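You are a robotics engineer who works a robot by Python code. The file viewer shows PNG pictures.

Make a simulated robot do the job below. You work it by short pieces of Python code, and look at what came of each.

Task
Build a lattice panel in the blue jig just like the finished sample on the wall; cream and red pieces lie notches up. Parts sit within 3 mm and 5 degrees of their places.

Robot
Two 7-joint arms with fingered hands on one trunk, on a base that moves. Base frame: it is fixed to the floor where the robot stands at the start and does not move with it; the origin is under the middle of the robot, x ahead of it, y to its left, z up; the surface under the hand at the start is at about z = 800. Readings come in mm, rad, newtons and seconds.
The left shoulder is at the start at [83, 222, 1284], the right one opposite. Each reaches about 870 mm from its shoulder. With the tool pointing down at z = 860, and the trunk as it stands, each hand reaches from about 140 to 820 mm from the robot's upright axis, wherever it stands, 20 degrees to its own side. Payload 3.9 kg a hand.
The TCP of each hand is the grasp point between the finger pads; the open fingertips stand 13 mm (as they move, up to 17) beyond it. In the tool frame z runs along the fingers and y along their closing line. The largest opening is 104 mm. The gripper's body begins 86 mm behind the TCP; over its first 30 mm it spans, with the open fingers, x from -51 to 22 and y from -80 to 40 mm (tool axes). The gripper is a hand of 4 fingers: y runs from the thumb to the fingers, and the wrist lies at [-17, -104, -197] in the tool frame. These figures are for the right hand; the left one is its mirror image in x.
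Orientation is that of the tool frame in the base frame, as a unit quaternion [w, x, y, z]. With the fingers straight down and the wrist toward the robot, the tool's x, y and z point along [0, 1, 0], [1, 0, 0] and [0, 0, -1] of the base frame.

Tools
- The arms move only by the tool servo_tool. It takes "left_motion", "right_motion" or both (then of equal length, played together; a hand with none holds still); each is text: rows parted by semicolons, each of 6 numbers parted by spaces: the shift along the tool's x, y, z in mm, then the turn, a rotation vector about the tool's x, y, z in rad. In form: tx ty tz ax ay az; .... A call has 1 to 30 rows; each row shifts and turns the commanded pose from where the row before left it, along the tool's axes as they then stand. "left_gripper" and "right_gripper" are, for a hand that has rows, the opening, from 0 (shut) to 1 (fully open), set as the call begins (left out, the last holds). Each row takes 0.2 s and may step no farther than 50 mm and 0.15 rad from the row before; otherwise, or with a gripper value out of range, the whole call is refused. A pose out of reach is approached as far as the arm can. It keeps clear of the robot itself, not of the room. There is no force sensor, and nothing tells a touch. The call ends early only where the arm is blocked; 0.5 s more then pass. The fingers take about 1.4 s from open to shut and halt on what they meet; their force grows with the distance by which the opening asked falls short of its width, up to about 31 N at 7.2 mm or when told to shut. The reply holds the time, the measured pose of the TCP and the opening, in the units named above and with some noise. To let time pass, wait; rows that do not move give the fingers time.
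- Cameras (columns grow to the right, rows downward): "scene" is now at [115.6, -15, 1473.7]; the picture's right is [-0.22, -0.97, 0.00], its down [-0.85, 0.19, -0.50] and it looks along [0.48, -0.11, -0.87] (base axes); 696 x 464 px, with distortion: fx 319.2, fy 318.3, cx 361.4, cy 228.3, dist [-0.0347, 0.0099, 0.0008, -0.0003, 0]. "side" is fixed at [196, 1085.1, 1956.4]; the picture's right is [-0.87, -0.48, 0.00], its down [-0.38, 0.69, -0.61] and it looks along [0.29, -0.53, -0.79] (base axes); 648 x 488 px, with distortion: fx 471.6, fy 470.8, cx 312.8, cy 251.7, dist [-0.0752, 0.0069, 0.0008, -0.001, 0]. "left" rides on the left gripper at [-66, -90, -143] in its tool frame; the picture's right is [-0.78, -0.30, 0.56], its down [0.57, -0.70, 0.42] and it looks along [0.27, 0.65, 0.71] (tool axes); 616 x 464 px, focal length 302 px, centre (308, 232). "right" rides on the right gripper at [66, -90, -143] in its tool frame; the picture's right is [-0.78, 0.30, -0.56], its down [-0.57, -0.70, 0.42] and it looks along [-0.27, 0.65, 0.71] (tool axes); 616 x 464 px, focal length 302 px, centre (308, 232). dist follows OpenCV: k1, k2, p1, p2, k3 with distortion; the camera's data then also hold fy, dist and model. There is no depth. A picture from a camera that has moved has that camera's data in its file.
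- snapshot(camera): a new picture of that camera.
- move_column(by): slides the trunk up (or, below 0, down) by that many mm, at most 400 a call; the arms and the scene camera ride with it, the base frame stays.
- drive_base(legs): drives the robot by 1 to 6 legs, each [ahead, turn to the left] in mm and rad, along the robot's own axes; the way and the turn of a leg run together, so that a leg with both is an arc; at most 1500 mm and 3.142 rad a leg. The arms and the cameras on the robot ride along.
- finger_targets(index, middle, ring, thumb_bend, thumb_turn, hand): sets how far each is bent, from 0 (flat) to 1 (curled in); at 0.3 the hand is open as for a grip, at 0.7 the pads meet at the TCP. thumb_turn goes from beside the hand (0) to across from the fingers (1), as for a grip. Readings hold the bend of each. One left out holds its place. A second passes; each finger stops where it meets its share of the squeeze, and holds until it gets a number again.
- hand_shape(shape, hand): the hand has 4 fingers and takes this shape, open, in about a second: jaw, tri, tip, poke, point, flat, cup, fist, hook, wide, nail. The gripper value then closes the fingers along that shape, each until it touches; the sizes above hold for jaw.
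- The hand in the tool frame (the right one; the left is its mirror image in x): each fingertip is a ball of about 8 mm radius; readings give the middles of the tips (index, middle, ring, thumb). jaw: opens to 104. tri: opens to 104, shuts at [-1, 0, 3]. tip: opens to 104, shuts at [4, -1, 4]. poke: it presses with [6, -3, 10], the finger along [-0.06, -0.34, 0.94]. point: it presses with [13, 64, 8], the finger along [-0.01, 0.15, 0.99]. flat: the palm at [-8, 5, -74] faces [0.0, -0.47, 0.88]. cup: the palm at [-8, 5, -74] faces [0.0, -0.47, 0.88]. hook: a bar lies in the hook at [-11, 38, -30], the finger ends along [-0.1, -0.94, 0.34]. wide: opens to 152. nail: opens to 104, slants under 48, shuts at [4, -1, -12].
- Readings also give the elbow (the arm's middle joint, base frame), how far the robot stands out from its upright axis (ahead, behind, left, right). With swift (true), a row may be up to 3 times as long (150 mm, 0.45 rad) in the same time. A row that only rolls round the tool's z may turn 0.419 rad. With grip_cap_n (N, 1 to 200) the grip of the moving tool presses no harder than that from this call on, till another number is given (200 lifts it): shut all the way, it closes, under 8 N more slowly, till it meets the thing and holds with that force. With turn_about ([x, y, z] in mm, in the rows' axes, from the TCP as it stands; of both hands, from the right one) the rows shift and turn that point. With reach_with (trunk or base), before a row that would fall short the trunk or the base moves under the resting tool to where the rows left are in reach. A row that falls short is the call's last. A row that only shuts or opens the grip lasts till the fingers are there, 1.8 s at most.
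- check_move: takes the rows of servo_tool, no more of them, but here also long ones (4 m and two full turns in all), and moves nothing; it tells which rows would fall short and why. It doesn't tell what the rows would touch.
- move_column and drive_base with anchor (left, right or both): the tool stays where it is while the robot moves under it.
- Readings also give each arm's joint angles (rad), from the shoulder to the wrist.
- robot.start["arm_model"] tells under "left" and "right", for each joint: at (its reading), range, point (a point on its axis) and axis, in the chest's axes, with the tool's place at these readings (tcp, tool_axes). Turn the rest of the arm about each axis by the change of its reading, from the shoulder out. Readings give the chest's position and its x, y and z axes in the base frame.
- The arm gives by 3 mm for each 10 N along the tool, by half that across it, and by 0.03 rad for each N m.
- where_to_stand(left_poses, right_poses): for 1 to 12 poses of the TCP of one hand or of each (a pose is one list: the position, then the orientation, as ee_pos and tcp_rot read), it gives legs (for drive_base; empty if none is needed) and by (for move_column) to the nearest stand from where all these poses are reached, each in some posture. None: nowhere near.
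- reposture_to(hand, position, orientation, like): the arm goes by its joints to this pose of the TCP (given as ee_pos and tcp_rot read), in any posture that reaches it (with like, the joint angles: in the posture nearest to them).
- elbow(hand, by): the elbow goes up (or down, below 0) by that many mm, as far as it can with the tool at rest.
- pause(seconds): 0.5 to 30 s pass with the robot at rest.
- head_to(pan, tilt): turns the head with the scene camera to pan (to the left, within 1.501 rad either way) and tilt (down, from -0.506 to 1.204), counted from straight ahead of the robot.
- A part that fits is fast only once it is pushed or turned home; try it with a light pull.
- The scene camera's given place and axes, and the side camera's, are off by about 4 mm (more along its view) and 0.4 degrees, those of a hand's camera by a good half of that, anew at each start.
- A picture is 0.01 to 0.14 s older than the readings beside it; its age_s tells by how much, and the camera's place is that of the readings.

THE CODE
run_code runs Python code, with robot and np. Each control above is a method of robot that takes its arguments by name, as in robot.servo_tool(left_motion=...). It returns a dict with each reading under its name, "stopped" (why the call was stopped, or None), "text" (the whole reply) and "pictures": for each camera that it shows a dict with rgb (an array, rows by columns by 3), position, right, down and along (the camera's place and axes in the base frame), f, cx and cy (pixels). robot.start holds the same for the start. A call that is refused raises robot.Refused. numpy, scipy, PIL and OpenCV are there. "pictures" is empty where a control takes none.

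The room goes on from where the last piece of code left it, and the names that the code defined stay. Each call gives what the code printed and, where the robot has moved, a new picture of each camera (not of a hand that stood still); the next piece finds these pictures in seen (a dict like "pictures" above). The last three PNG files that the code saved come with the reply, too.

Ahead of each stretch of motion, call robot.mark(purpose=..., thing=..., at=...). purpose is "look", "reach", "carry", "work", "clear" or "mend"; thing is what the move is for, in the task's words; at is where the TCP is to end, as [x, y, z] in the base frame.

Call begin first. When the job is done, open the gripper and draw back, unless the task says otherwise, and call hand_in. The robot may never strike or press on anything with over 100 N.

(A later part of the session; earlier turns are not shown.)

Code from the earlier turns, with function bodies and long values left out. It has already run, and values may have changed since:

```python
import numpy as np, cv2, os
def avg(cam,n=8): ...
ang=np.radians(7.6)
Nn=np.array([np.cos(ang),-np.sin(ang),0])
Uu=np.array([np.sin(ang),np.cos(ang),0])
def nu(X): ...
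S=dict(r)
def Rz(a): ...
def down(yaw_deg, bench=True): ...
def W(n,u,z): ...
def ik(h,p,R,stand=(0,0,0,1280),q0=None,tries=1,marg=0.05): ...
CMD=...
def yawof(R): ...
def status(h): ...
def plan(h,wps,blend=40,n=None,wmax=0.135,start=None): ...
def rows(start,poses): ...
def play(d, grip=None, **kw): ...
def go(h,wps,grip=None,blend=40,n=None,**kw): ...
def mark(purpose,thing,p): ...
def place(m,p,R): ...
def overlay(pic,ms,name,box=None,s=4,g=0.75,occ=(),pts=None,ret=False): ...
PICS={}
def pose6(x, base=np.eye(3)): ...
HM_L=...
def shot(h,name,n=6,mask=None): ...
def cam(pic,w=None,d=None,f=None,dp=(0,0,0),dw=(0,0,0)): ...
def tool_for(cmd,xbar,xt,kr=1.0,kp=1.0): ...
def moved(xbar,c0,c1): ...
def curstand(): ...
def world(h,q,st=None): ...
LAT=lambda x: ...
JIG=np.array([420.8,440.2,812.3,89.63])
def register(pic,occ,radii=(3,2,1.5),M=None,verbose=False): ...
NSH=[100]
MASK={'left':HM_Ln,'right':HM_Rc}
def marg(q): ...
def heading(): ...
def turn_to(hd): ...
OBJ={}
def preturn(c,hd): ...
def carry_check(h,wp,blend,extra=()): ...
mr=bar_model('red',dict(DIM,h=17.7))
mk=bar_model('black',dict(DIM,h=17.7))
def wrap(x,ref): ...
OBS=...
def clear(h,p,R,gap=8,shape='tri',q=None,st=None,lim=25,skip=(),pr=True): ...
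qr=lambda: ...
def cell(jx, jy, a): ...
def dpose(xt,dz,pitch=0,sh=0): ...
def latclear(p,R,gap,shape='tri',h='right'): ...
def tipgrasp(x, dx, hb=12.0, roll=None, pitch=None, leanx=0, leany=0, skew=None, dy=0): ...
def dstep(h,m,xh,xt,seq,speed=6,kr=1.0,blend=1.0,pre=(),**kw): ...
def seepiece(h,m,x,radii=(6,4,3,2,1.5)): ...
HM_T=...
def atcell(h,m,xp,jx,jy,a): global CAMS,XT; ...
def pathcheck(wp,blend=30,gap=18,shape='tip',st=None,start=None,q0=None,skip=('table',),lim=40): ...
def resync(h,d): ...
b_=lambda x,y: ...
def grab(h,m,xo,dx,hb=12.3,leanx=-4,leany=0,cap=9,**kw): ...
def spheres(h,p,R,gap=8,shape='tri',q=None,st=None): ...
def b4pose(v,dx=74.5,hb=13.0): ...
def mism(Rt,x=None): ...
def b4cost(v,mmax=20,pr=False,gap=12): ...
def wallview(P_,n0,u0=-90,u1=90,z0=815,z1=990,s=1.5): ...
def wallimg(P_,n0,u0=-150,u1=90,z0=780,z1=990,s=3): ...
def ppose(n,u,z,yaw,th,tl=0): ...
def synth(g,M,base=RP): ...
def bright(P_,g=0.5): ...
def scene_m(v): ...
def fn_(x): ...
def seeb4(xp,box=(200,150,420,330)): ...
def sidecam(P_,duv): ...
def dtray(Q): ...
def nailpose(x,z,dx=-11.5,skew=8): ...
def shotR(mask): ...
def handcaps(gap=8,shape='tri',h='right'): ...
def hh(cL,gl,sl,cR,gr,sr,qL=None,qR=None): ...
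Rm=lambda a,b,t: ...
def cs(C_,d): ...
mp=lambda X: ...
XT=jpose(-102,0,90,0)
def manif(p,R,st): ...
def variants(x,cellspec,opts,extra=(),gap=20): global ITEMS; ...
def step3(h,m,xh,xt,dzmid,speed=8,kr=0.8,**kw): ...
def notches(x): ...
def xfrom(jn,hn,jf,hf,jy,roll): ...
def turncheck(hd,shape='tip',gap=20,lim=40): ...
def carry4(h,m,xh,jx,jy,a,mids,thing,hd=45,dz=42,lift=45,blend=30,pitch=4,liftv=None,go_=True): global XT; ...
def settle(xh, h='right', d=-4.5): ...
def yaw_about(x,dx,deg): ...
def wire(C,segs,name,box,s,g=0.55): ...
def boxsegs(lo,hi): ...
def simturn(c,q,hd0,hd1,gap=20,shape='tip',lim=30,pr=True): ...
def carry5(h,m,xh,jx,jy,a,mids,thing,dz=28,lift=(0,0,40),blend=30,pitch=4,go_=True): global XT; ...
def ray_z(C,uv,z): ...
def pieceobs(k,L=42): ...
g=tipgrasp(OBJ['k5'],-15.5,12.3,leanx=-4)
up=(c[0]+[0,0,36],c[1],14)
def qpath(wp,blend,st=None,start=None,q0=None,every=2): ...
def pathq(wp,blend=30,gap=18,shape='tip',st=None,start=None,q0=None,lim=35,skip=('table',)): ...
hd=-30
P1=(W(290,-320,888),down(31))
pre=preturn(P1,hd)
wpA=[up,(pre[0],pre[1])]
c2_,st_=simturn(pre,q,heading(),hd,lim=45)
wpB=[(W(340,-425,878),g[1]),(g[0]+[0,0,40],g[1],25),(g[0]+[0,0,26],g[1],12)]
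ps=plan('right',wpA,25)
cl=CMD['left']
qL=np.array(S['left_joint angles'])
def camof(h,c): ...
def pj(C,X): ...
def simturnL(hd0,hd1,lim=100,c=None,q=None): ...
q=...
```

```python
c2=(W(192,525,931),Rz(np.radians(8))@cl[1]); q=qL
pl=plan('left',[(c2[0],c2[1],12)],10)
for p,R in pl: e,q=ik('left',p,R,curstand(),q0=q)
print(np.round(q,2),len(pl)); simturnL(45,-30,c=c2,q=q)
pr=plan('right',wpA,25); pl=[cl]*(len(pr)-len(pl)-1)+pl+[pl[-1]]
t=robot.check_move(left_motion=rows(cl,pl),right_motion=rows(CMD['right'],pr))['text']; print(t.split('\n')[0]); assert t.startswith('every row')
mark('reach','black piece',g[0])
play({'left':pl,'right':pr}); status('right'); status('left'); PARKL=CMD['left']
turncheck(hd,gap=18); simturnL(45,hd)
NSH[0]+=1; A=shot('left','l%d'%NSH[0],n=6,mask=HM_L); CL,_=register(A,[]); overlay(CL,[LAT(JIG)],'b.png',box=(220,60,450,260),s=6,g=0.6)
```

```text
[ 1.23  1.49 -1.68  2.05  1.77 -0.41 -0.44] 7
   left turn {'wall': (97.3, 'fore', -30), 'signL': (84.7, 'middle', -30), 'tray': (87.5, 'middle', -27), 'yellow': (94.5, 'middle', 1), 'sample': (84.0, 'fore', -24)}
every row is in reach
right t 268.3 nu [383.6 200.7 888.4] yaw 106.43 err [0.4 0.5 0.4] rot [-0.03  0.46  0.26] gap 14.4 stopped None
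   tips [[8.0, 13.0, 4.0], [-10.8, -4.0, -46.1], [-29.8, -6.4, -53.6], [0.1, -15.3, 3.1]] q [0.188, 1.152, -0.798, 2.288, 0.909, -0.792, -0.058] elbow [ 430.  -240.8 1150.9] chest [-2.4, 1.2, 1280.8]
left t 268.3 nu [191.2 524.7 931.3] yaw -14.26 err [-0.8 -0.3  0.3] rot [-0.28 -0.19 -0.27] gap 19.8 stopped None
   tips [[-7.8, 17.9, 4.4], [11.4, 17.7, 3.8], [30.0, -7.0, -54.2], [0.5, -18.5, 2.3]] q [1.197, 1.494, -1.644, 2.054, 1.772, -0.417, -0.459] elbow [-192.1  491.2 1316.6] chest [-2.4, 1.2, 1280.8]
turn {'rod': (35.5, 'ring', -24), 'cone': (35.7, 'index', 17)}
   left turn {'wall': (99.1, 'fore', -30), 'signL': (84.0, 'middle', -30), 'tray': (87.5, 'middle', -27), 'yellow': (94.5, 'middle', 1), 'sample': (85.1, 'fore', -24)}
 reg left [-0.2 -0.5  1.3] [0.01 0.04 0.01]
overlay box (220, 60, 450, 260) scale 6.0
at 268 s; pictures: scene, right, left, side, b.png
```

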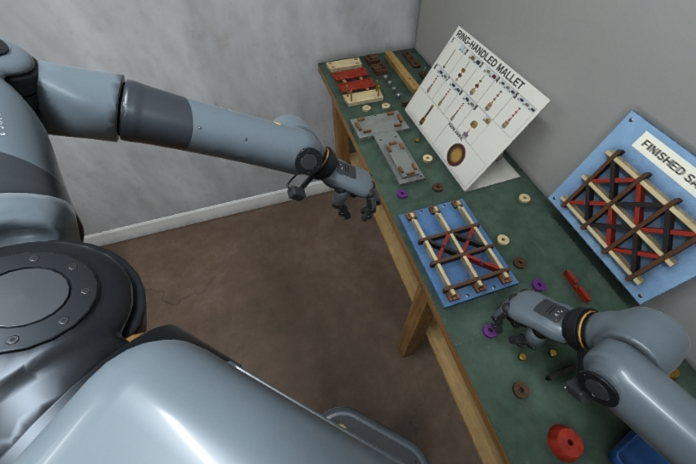

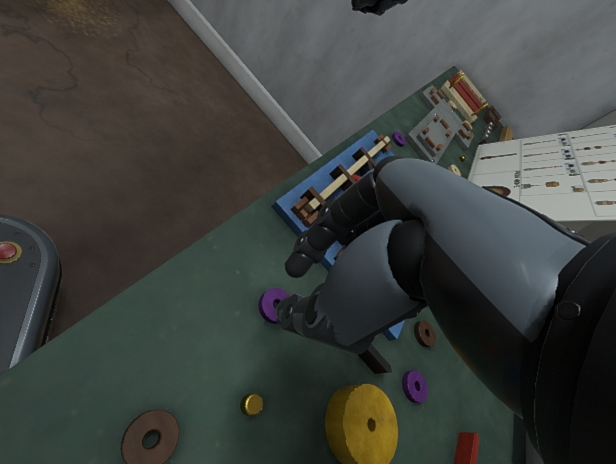

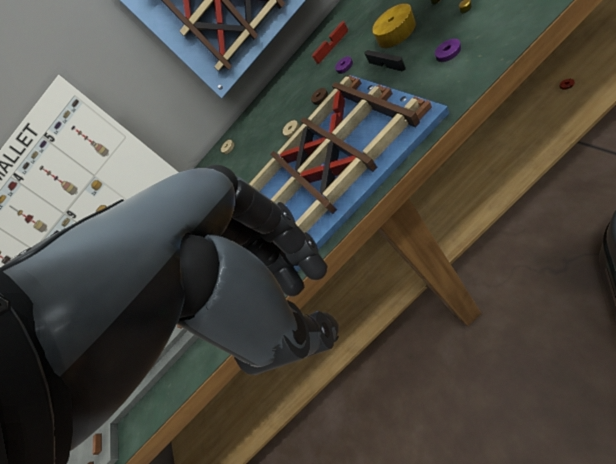

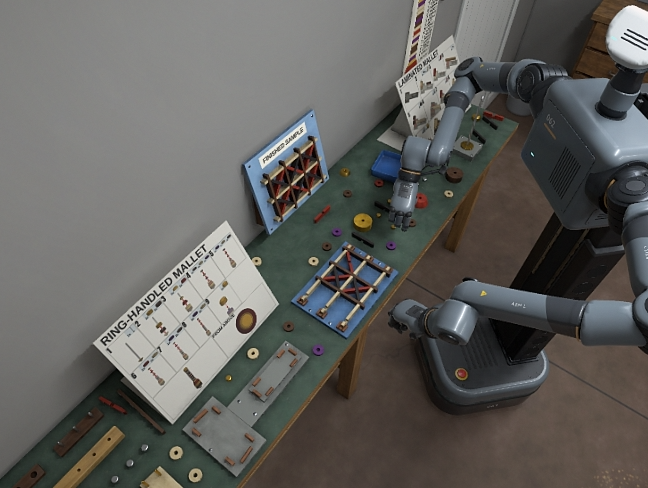

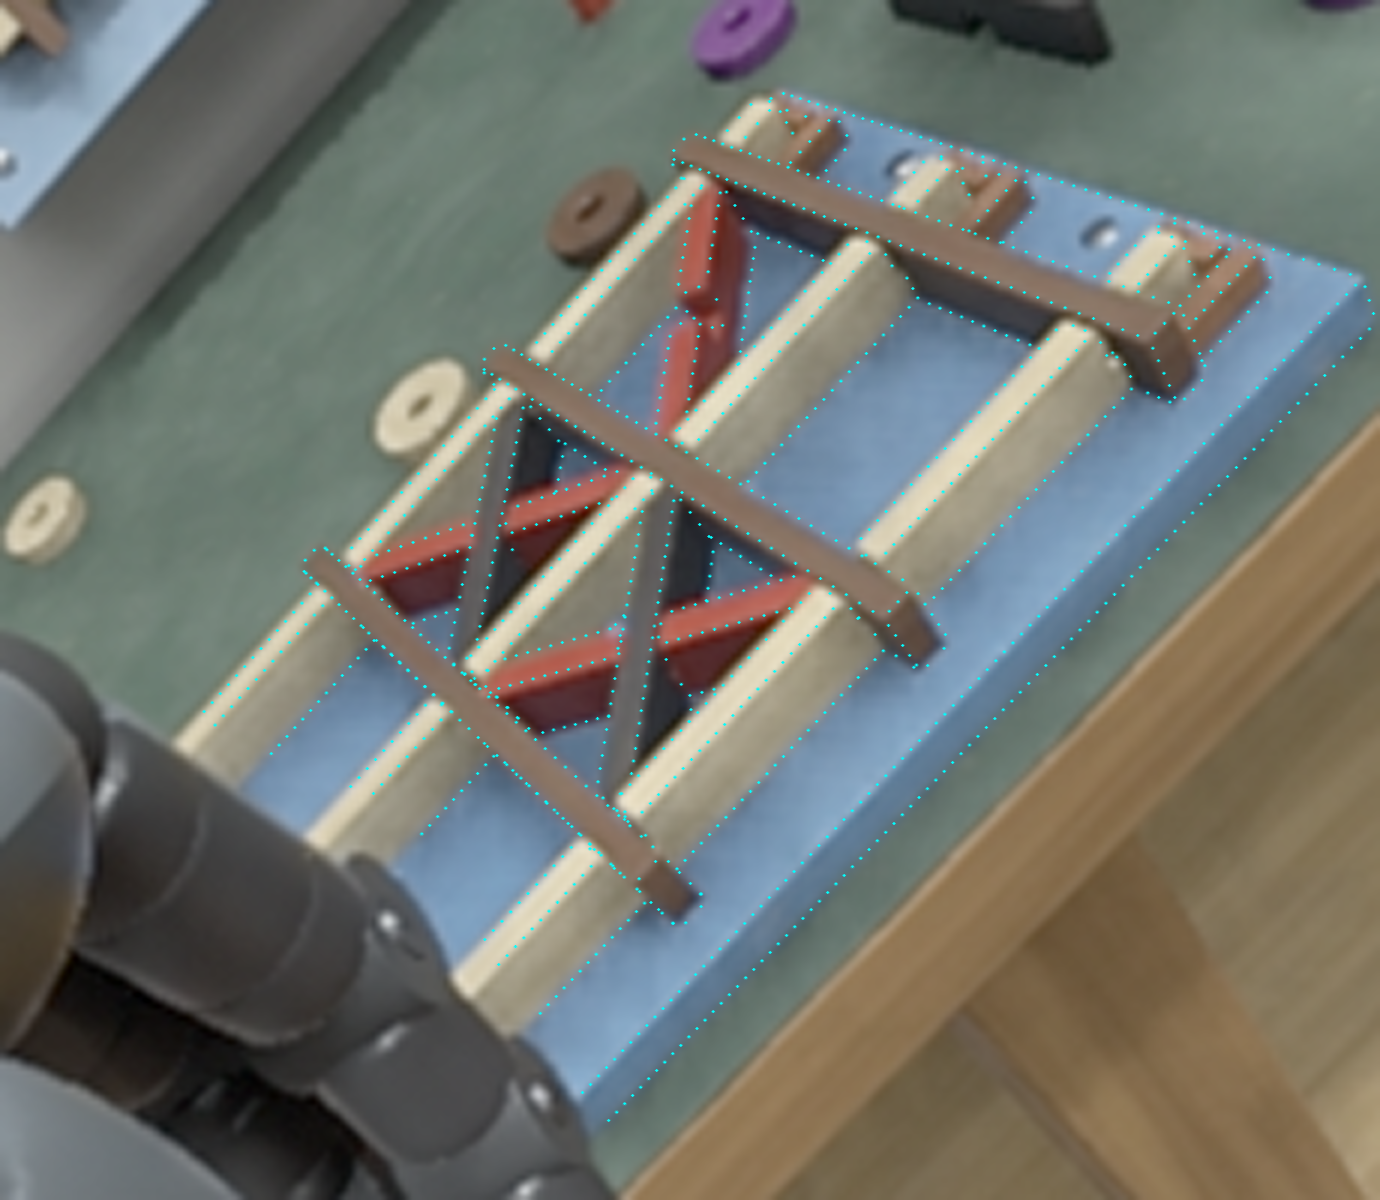

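```python
turn_to(-30)
MASK['right']=HM_T
NSH[0]+=1; A=shot('right','r%d'%NSH[0],n=6); C=cam(A)
wire(C,boxsegs((361,-379,800),(451,-290,822))+[((406.6,-335,822),(406.6,-335,1032))],'a.png',(0,0,616,464),2)
q2=pathq(wpB+[(g[0],g[1],8)],40,18,lim=45)
Sc=avg('scene',8); PICS['scene_m30']=Sc; Cs_=cam(Sc) if 'S' in Sc else Sc
overlay(Sc,[place(mk,*pose6(OBJ['k5'])),place(mk,*pose6(OBJ['k6'])),place(mr,*pose6(OBJ['r5']))],'b.png',s=8)
```

```text
turn took 3.8 heading -30.47 base [  -2.3    1.  1280.8] None
right t 272.1 nu [ 287.5 -323.7  888.1] yaw 30.70 err [ 0.5 -0.2  0.1] rot [0.32 0.06 0.17] gap 14.4 stopped None
   tips [[8.0, 13.0, 4.0], [-10.8, -4.0, -46.1], [-29.8, -6.4, -53.6], [0.1, -15.3, 3.1]] q [0.188, 1.148, -0.799, 2.286, 0.908, -0.794, -0.056] elbow [-127.  -475.  1150.8] chest [-2.1, 1.3, 1280.8]
left t 272.1 nu [555.3 -56.  931.4] yaw -89.97 err [0.8 0.8 0.2] rot [-0.21  0.24 -0.34] gap 19.8 stopped None
   tips [[-7.8, 17.9, 4.4], [11.4, 17.7, 3.8], [30.0, -7.0, -54.2], [0.5, -18.5, 2.3]] q [1.196, 1.494, -1.642, 2.053, 1.773, -0.417, -0.459] elbow [ 427.9  309.  1320.2] chest [-2.1, 1.3, 1280.8]
   11 rows q [ 0.61  0.8  -0.85  1.41  1.56 -0.83 -0.86] marg 0.29 dq 0.26 e 0.2 q6max -0.74 elbow [  10. -468. 1123.] {'rodplate': (36.2, 'index')}
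overlay box (494, 240, 624, 328) scale 8.0
at 272 s; pictures: scene, right, left, side, a.png, b.png
```

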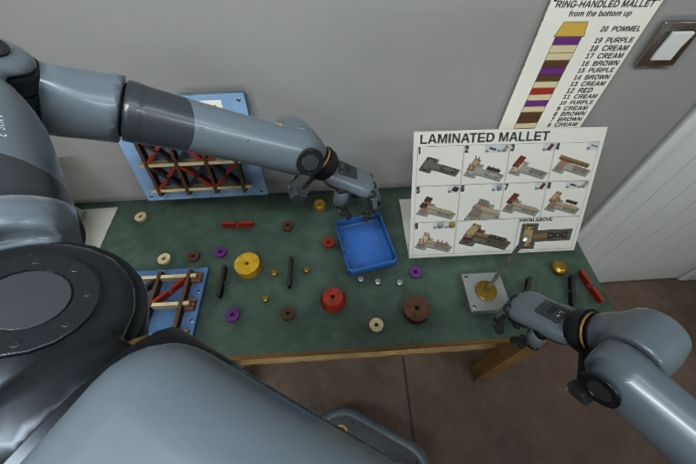

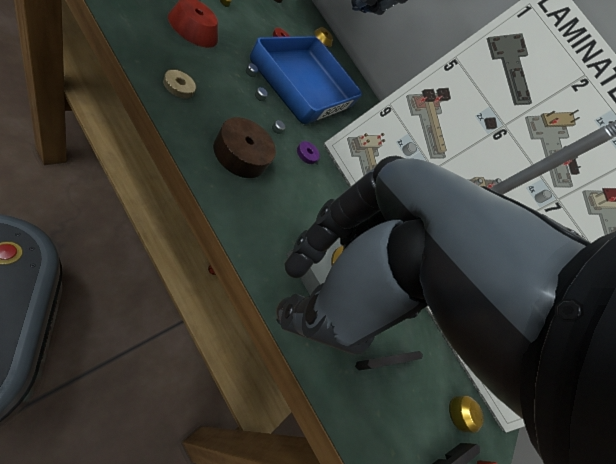

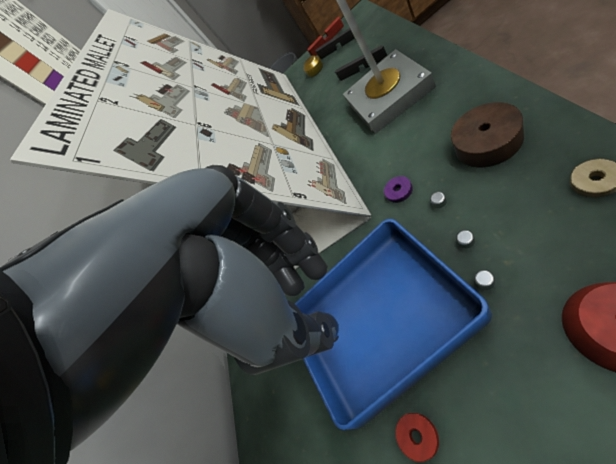

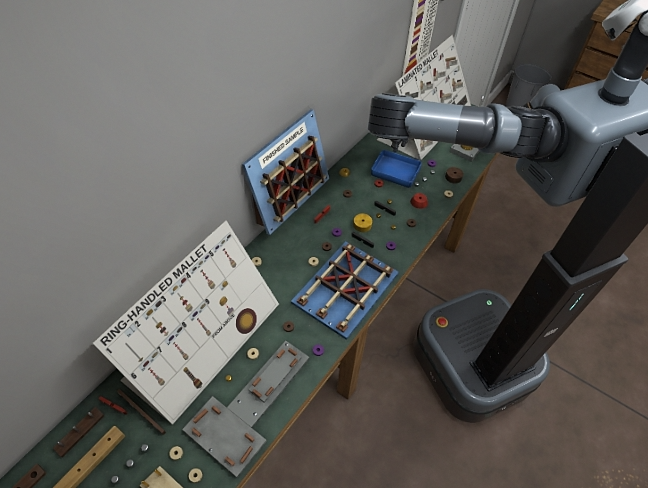

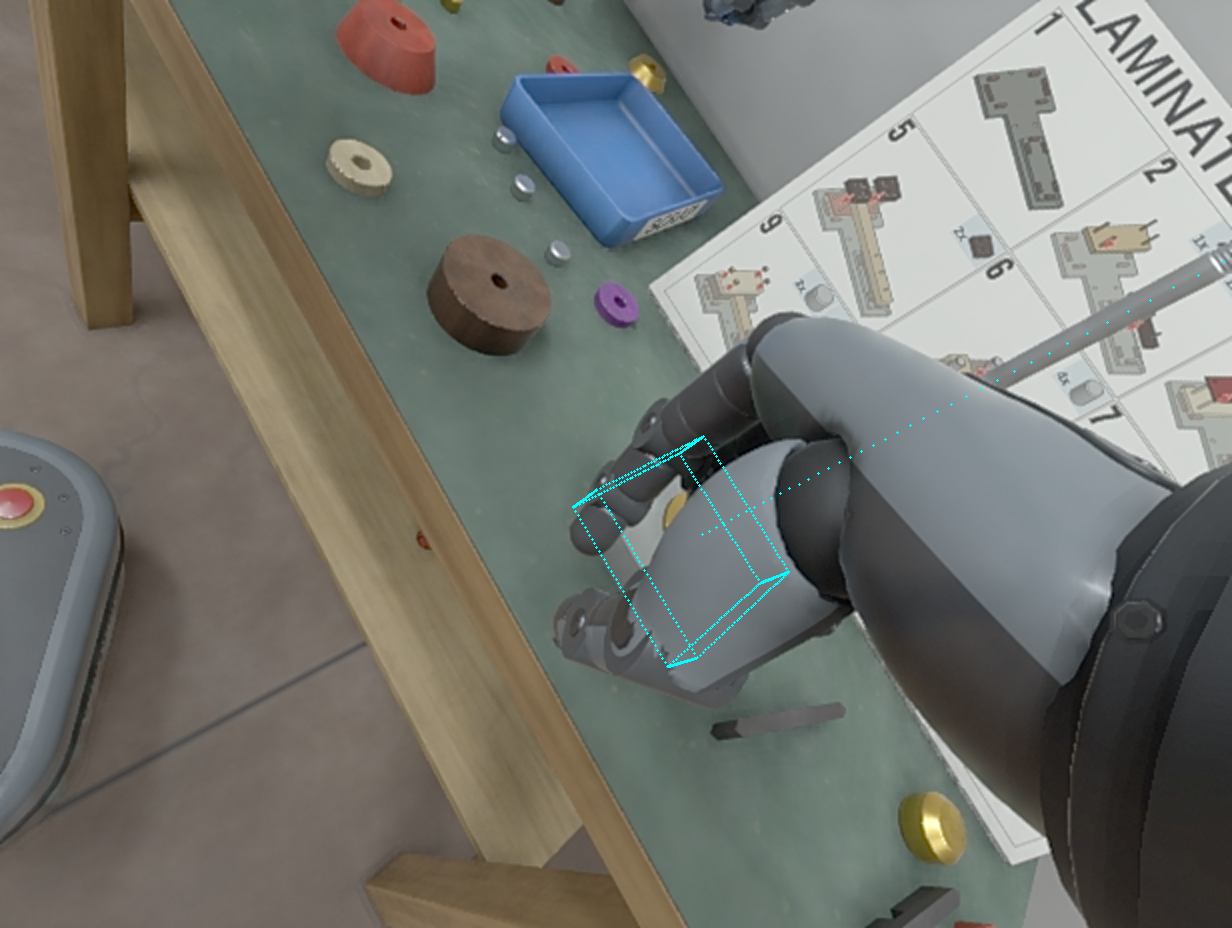

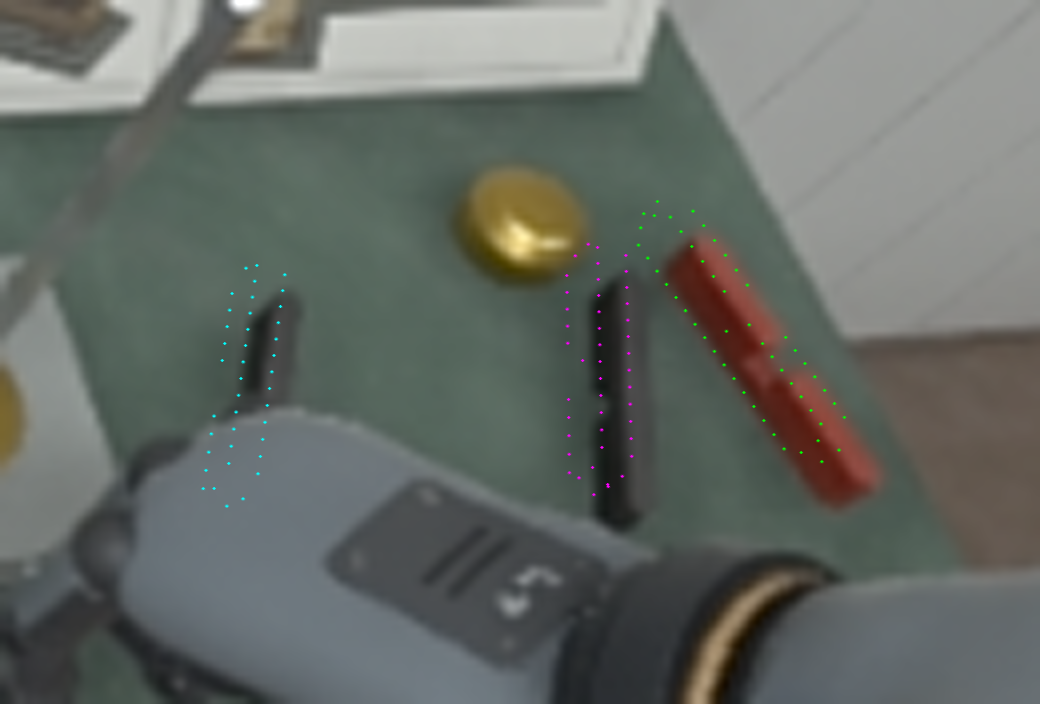

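```python
x=seepiece('right',mk,OBJ['k5'])
g=tipgrasp(x,-15.5,12.3,leanx=-4)
wpB=[(W(338,-425,878),g[1]),(g[0]+[0,0,40],g[1],25),(g[0]+[0,0,26],g[1],12)]
pathq(wpB+[(g[0],g[1],8)],40,18,lim=45)
assert carry_check('right',wpB,40,[g]) and np.abs(x-OBJ['k5'])[:2].max()<6
mark('reach','black piece',g[0]); go('right',wpB,blend=40,grip=0.18)
xo=seepiece('right',mk,x)
```

```text
fit n [49] rms 0.51 x [399.13, -434.22, 800.22, 152.52] sd [0.4, 0.23, 0.3, 0.12]
overlay box (294, 290, 473, 420) scale 4.0
 moved [ 0.4 -1.6 -0.1  0.4  0.   0. ]
 pinch at [154.  -48.1  84.8]
   11 rows q [ 0.61  0.8  -0.85  1.4   1.57 -0.84 -0.87] marg 0.29 dq 0.27 e 0.2 q6max -0.74 elbow [  12. -467. 1124.] {'rodplate': (37.6, 'index')}
9 every row is in reach
right t 274.1 nu [ 418.1 -442.   841.4] yaw 37.47 err [ 1.9  1.8 -0.4] rot [0.46 0.27 0.04] gap 19.8 stopped None
   tips [[7.9, 15.2, 3.8], [-10.8, -4.0, -46.1], [-29.8, -6.4, -53.6], [0.8, -17.3, 2.9]] q [0.606, 0.838, -0.817, 1.473, 1.555, -0.883, -0.81] elbow [   8.1 -473.9 1131.3] chest [-2.4, 1.0, 1280.8]
fit n [103] rms 0.46 x [399.03, -434.41, 800.02, 152.44] sd [0.12, 0.08, 0.28, 0.09]
overlay box (117, 227, 360, 370) scale 4.0
 moved [-0.1 -0.2 -0.2 -0.1  0.   0. ]
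 pinch at [-15.7  -1.8  38.6]
at 274 s; pictures: scene, right, side, a.png
```

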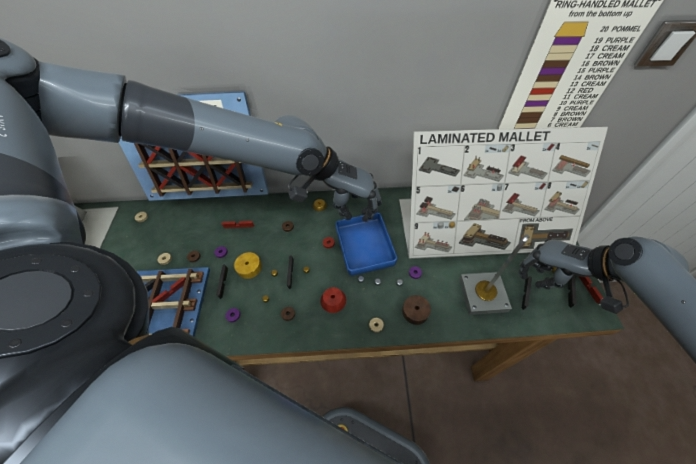

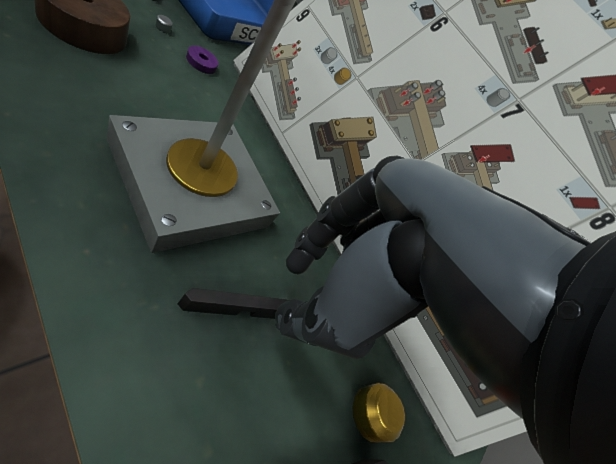

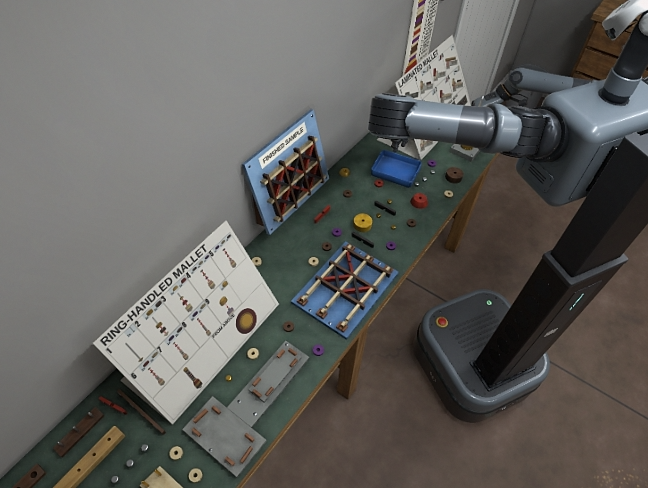

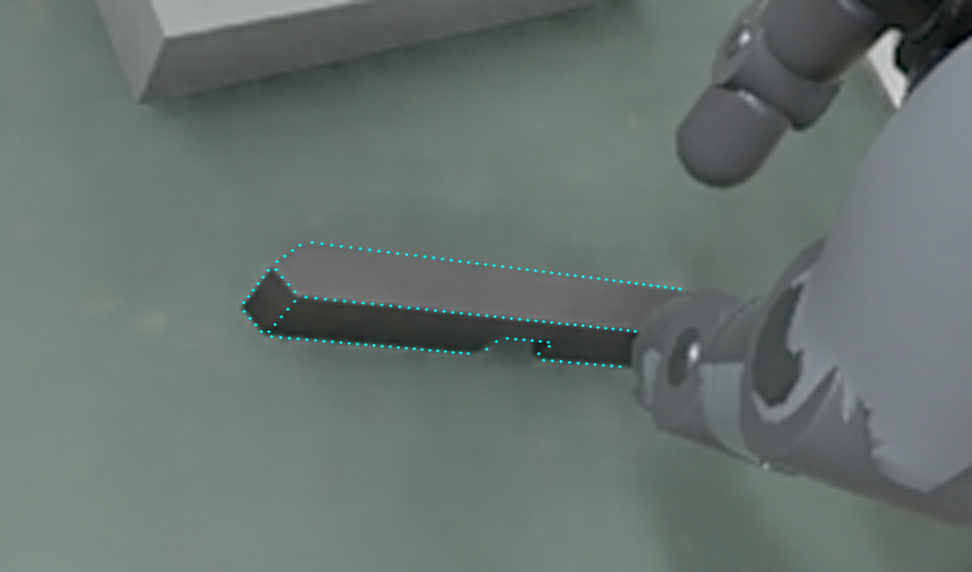

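```python
xh=grab('right',mk,xo,-15.5,leanx=-4,dy=0.9)
```

```text
right t 275.2 nu [ 417.5 -443.   814.1] yaw 37.37 err [ 1.8  1.8 -1.8] rot [0.46 0.28 0.02] gap 19.8 stopped None
   tips [[7.9, 15.2, 3.8], [-10.8, -4.0, -46.1], [-29.8, -6.4, -53.6], [0.8, -17.3, 2.9]] q [0.595, 0.789, -0.826, 1.393, 1.559, -0.864, -0.873] elbow [  13.  -466.3 1117.8] chest [-2.3, 0.9, 1280.8]
fit n [125] rms 0.45 x [399.41, -433.91, 799.63, 152.4, -0.23, 0.15] sd [0.19, 0.1, 0.37, 0.13, 0.19, 0.23]
 pinch at [-15.5  -0.1  12.2] axis [ 0.907 -0.422  0.014] up [ 0.043  0.06  -0.997] score 0.79
overlay box (149, 215, 363, 356) scale 5.0
 moved [ 0.4  0.5 -0.7 -0.  -0.2  0.1]
right t 276.9 nu [ 417.6 -442.9  814.4] yaw 37.37 err [ 2.   1.9 -1.5] rot [0.46 0.28 0.02] gap 3.6 stopped None
   tips [[6.8, 8.4, 3.6], [-11.0, -4.5, -52.1], [-29.8, -7.4, -60.4], [-1.9, -9.9, 1.7]] q [0.595, 0.789, -0.826, 1.395, 1.557, -0.862, -0.871] elbow [  13.  -466.3 1117.8] chest [-2.2, 0.9, 1280.8]
   [ 0.79 94.97] [ 401.29 -434.83  798.63  159.75    1.68    1.32]
   [ 0.79 94.85] [ 401.29 -434.82  798.63  159.76    1.66    1.3 ]
   [ 0.79 94.7 ] [ 401.26 -434.86  798.73  159.74    1.68    1.35]
fit n [104] rms 0.46 x [401.61, -434.74, 798.01, 159.67, 1.81, 1.51] sd [0.26, 0.11, 0.48, 0.16, 0.21, 0.36]
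 pinch at [-13.5   2.2  13.6] axis [ 0.845 -0.534  0.027] up [ 0.08   0.077 -0.994] score 0.80
overlay box (152, 225, 363, 353) scale 5.0
at 277 s; pictures: scene, right, side, a.png
```

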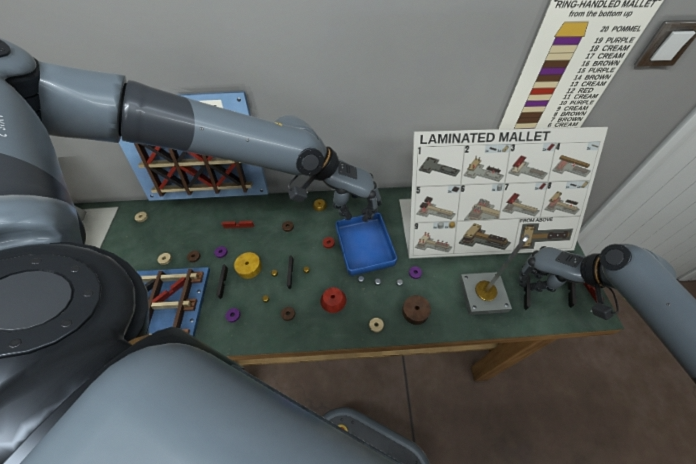

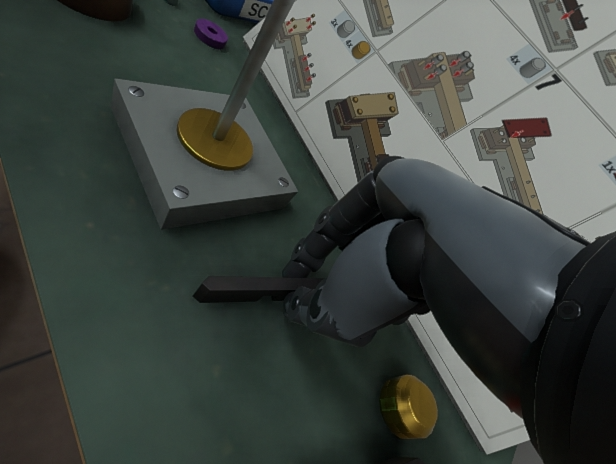

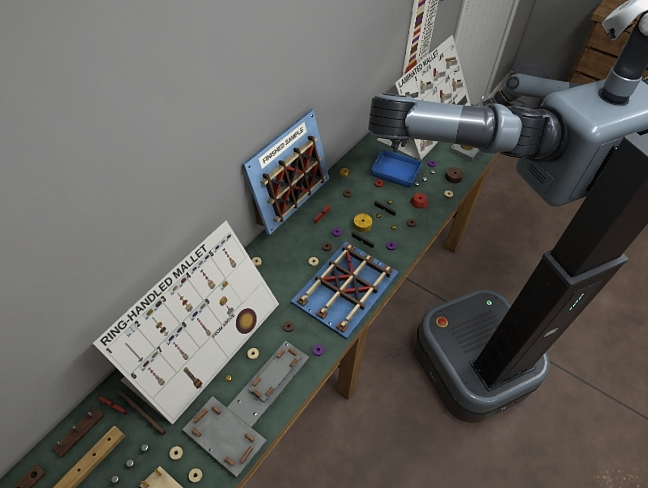

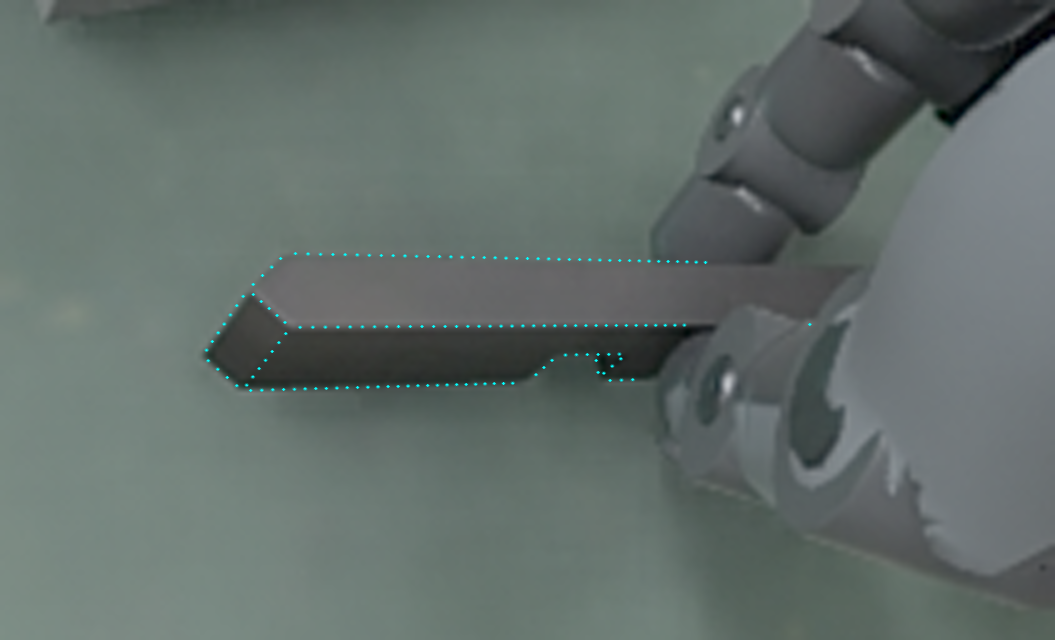

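```python
def piececheck(xh,c0,ps,skip=('table',),lim=30):
    worst={}
    for c in ps:
        p,R=pose6(moved(xh,c0,c)); X=np.array([p+R@[s,0,z] for s in np.linspace(-38,38,9) for z in(4,14)]); Q=np.c_[X@Nn,X@Uu,X[:,2]]
        for k,f in OBS.items():
            if k not in skip: worst[k]=min(worst.get(k,999),round(float(f(Q).min()-5),1))
    print('   piece',{k:v for k,v in worst.items() if v<lim})
def carry6(m,xh,jx,jy,a,wp1,hd,thing,dz=28,blend=35,pitch=4,go_=True,mids2=()):
    h='right'; c0=CMD[h]; xt=dpose(cell(jx,jy,a),dz,pitch,-np.sign(pitch)); hov=tool_for(c0,xh,xt)
    q=pathq(wp1,blend,4); piececheck(xh,c0,plan(h,wp1,blend)[1:])
    c2_,st_=simturn(wp1[-1][:2],q,heading(),hd,gap=4,lim=45); simturnL(heading(),hd,lim=60)
    s=curstand(); o=np.array([s[0],s[1],0]); piececheck(xh,c0,[(o+Rz(np.radians(t))@(wp1[-1][0]-o),Rz(np.radians(t))@wp1[-1][1]) for t in np.linspace(0,hd-heading(),30)])
    wp2=list(mids2)+[(hov[0]+[0,0,16],hov[1],40),(hov[0],hov[1],15)]
    print('hover',nu(hov[0]),round(yawof(hov[1]))); pathq(wp2,25,4,st=st_,start=c2_,q0=q); piececheck(xh,c0,plan(h,wp2,25,start=c2_))
    assert carry_check(h,wp1,blend,[])
    if not go_: return
    mark('carry',thing,hov[0]-[0,0,dz-7])
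    go(h,wp1,blend=blend); turn_to(hd)
    assert carry_check(h,wp2,25,[(hov[0]-[0,0,20],hov[1])])
    go(h,wp2,blend=25)
    return atcell(h,m,wrap(moved(xh,c0,CMD[h]),xt),jx,jy,a)
xs_=xh.copy(); xs_[:3]+=[-1.2,0.3,1.6]; xs_=settle(xs_)
c=CMD['right']
wp1=[(c[0]+[0,0,42],c[1],15),(W(340,-425,880),c[1]),(W(288,-322,888),down(31))]
carry6(mk,xs_,-68,-34,135,wp1,45,'black piece',go_=False)
```

```text
cell -68 -34 diag 85.33 vs nominal [-0.36 -0.63  0.93]
   8 rows q [ 0.22  1.17 -0.83  2.29  0.9  -0.77 -0.04] marg 0.23 dq 0.25 e 0.3 q6max -0.75 elbow [-125. -481. 1156.] {}
   piece {}
   turn {'rod': (35.4, 'ring', -24), 'cone': (35.7, 'index', 17)}
   left turn {}
   piece {}
hover [469.1 382.7 856.6] 108
   7 rows q [ 0.68  0.69 -0.93  1.51  1.27 -0.74 -0.45] marg 0.29 dq 0.16 e 0.2 q6max -0.74 elbow [ 447.  -67. 1116.] {}
   piece {}
8 every row is in reach
at 277 s; pictures: scene, side
```

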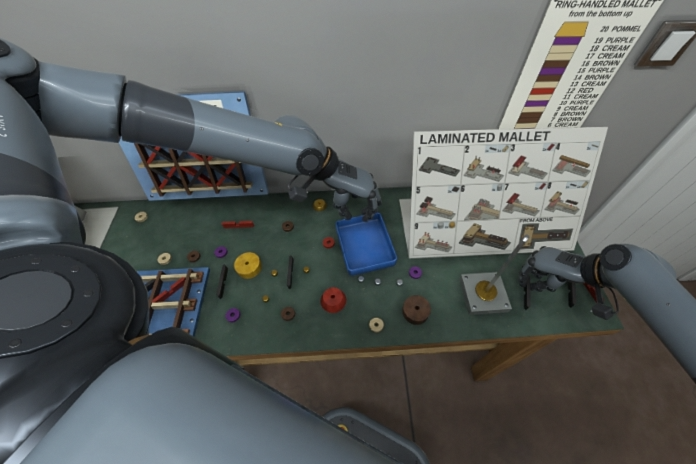

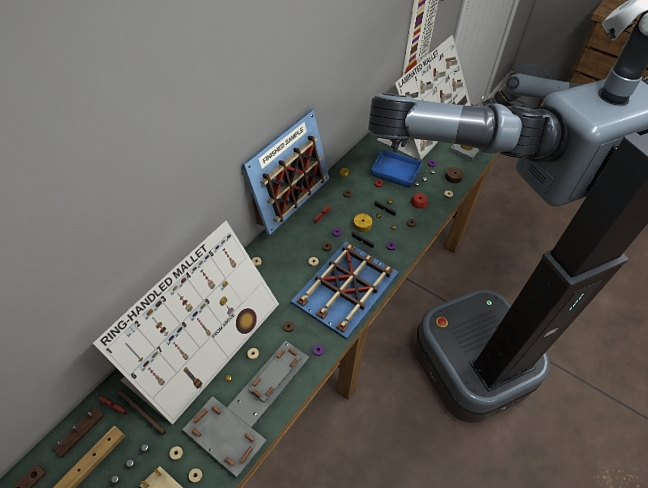

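```python
xh=carry6(mk,xs_,-68,-34,135,wp1,45,'black piece')
```

```text
cell -68 -34 diag 85.33 vs nominal [-0.36 -0.63  0.93]
   8 rows q [ 0.22  1.17 -0.83  2.29  0.9  -0.77 -0.04] marg 0.23 dq 0.25 e 0.3 q6max -0.75 elbow [-125. -481. 1156.] {}
   piece {}
   turn {'rod': (35.4, 'ring', -24), 'cone': (35.7, 'index', 17)}
   left turn {}
   piece {}
hover [469.1 382.7 856.6] 108
   7 rows q [ 0.68  0.69 -0.93  1.51  1.27 -0.74 -0.45] marg 0.29 dq 0.16 e 0.2 q6max -0.74 elbow [ 447.  -67. 1116.] {}
   piece {}
8 every row is in reach
right t 279.0 nu [ 289.5 -320.4  888.8] yaw 31.36 err [1.5 1.6 0.8] rot [ 0.35 -0.09  0.36] gap 2.8 stopped None
   tips [[6.8, 8.4, 3.6], [-11.1, -2.9, -57.0], [-29.9, -3.9, -65.6], [-0.3, -10.0, 3.1]] q [0.213, 1.164, -0.826, 2.288, 0.913, -0.777, -0.052] elbow [-126.  -480.  1154.1] chest [0.1, -0.8, 1280.6]
turn took 4.1 heading 44.67 base [  -0.1   -0.3 1280.5] None
right t 283.1 nu [384.7 198.9 887.8] yaw 106.66 err [ 0.1  1.9 -0.1] rot [0.2  0.36 0.57] gap 2.8 stopped None
   tips [[6.8, 8.4, 3.6], [-11.1, -2.9, -57.0], [-29.9, -3.9, -65.6], [0.0, -9.6, 3.4]] q [0.215, 1.164, -0.826, 2.286, 0.918, -0.777, -0.054] elbow [ 431.1 -240.7 1156.4] chest [-0.1, -0.3, 1280.5]
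left t 283.1 nu [195.7 522.3 931.6] yaw -14.83 err [-0.5  0.7  0.2] rot [-0.22 -0.29 -0.29] gap 19.8 stopped None
   tips [[-7.8, 17.9, 4.4], [11.4, 17.7, 3.8], [30.0, -7.0, -54.2], [0.5, -18.5, 2.3]] q [1.196, 1.496, -1.641, 2.056, 1.77, -0.419, -0.457] elbow [-186.9  489.6 1318.4] chest [-0.1, -0.3, 1280.5]
8 every row is in reach
right t 285.1 nu [468.2 384.2 856.9] yaw 108.48 err [-0.9  1.5  0.3] rot [0.3  0.36 0.53] gap 2.8 stopped None
   tips [[6.8, 8.4, 3.6], [-11.1, -2.9, -57.0], [-29.9, -3.9, -65.6], [0.0, -9.6, 3.4]] q [0.674, 0.668, -0.911, 1.506, 1.271, -0.757, -0.468] elbow [ 447.3  -66.7 1107.7] chest [0.1, -0.8, 1280.6]
 reg right [-0.9 -0.2 -0.6] [0.11 0.06 0.03]
 reg left [0.2 0.5 1.2] [0.02 0.02 0.01]
   [  0.71 123.24] [453.1  372.73 840.65 225.49  -2.26   4.47]
   [  0.71 123.17] [453.09 372.72 840.63 225.51  -2.25   4.42]
   [  0.71 123.09] [453.13 372.73 840.66 225.46  -2.23   4.5 ]
fit n [113, 45] rms 0.75 x [453.11, 372.73, 840.65, 225.49, -2.26, 4.48] sd [0.1, 0.08, 0.12, 0.15, 0.22, 0.27]
 in tool [16.9 -7.4 14.7] axis [ 0.889 -0.457  0.033] up [ 0.063  0.05  -0.997] pinch at [-14.8   1.4  10.8] score 0.71
 reg right [-0.9 -0.2 -0.6] [0.11 0.06 0.03]
 reg left [0.2 0.5 1.2] [0.03 0.02 0.01]
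0 [ -0.04 -67.44   0.08]
1 [-0.1   0.2  -0.03]
2 [-0.05 68.61 -0.01]
3 [34.34 -0.2  89.96]
4 [-33.58  -0.23  90.01]
8 [-102.47    0.21   90.  ]
10 [-66.69 -33.9   45.51]
cell -68 -34 diag 85.33 vs nominal [-0.38 -0.02  0.55]
 reg right [-0.9 -0.   0.4] [0.02 0.09 0.02]
 reg left [-0.1  0.9  1. ] [ 0.03 -0.    0.01]
fit n [111, 44] rms 0.68 x [453.07, 373.11, 840.64, 225.39, -2.05, 4.58] sd [0.09, 0.08, 0.11, 0.15, 0.21, 0.25]
 in tool [16.9 -7.3 15.7] axis [ 0.889 -0.456  0.035] up [ 0.066  0.052 -0.996] pinch at [-14.8   1.6  11.8] score 0.73
overlay box (156, 232, 369, 337) scale 5.0
overlay box (262, 51, 394, 154) scale 7.0
  tip +1: out -0.30 side -1.30 height 25.0;  tip -1: out 0.03 side -1.61 height 31.7;  roll -2.1
at 285 s; pictures: scene, right, left, side, a.png, b.png
```

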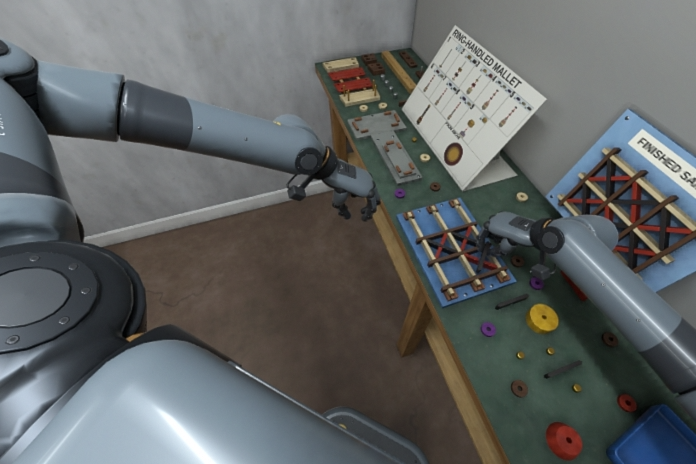

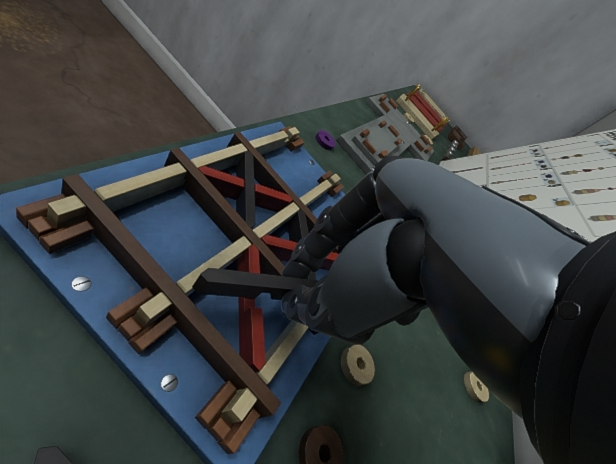

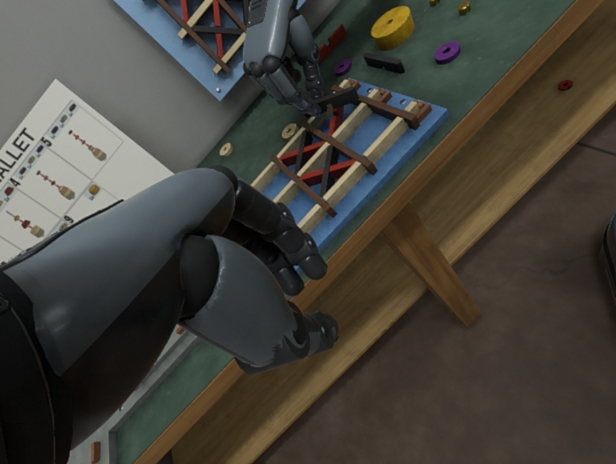

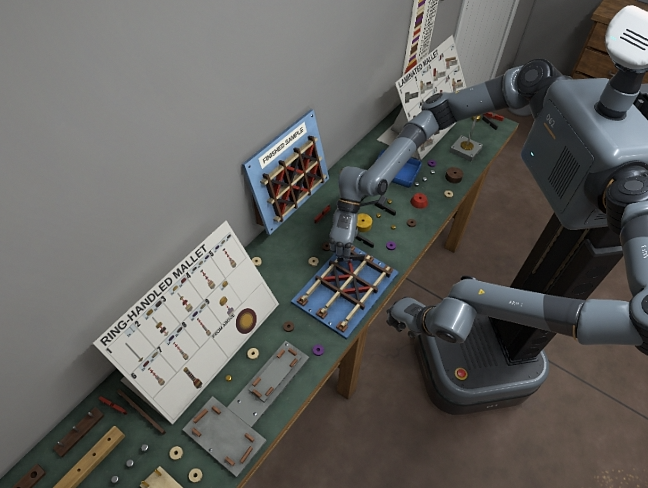

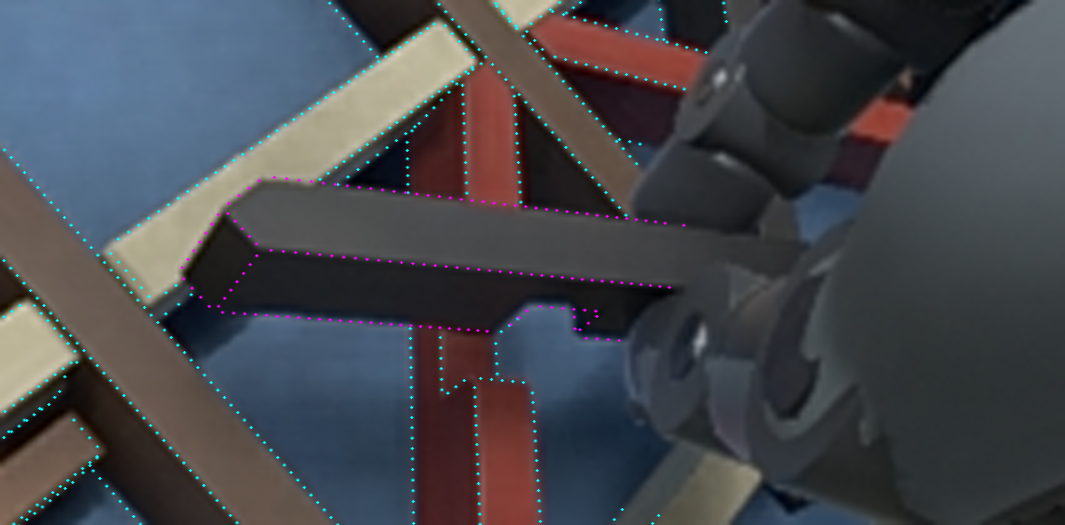

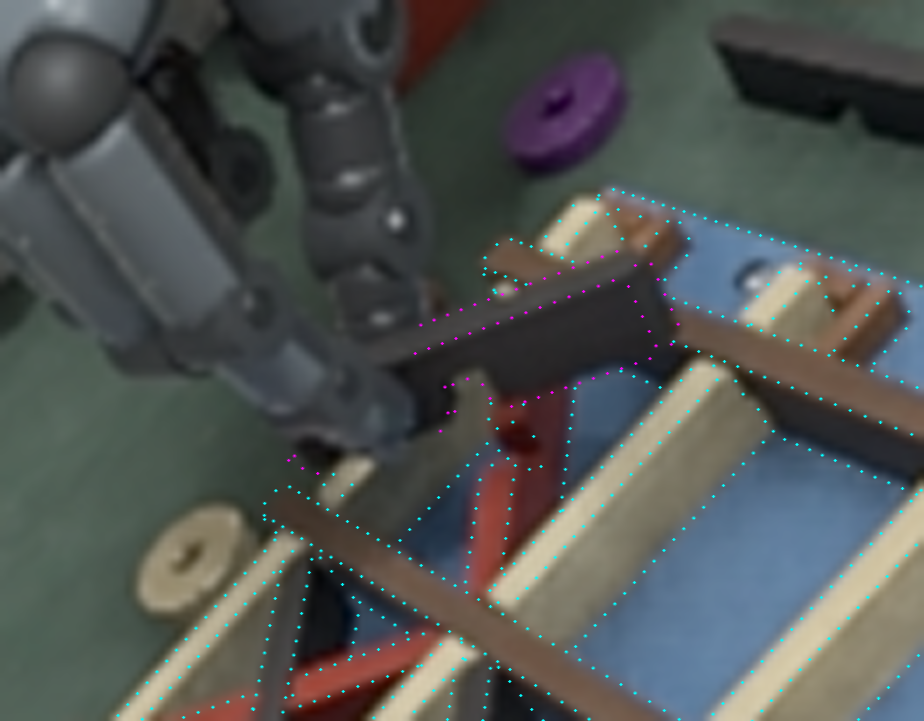

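```python
xh=dstep('right',mk,xh,XT,[(23.5,4,-1.1),(18.8,4,-1.1)],speed=5)
```

```text
right t 286.0 nu [469.2 383.  846.9] yaw 107.93 err [-1.4  0.3 -0.2] rot [0.03 0.41 0.3 ] gap 2.8 stopped None
   tips [[6.8, 8.4, 3.6], [-11.1, -2.9, -57.0], [-29.9, -3.9, -65.6], [0.0, -9.6, 3.4]] q [0.686, 0.648, -0.934, 1.475, 1.234, -0.768, -0.44] elbow [ 442.5  -59.9 1112.5] chest [0.1, -0.5, 1280.5]
 reg right [-1.1  1.   0.2] [0.16 0.07 0.04]
 reg left [-0.1  1.   0.9] [0.03 0.   0.02]
fit n [111, 44] rms 0.68 x [454.27, 373.33, 830.89, 224.92, -0.13, 3.96] sd [0.09, 0.08, 0.12, 0.14, 0.19, 0.26]
 in tool [16.8 -6.9 15.4] axis [ 0.89  -0.454  0.039] up [ 0.068  0.047 -0.997] pinch at [-14.5   1.9  11.4] score 0.75
overlay box (156, 232, 370, 337) scale 5.0
overlay box (266, 57, 396, 158) scale 7.0
  tip +1: out -1.27 side -0.94 height 15.7;  tip -1: out 1.07 side -0.57 height 21.5;  roll -0.1
at 286 s; pictures: scene, right, side, a.png, b.png
```

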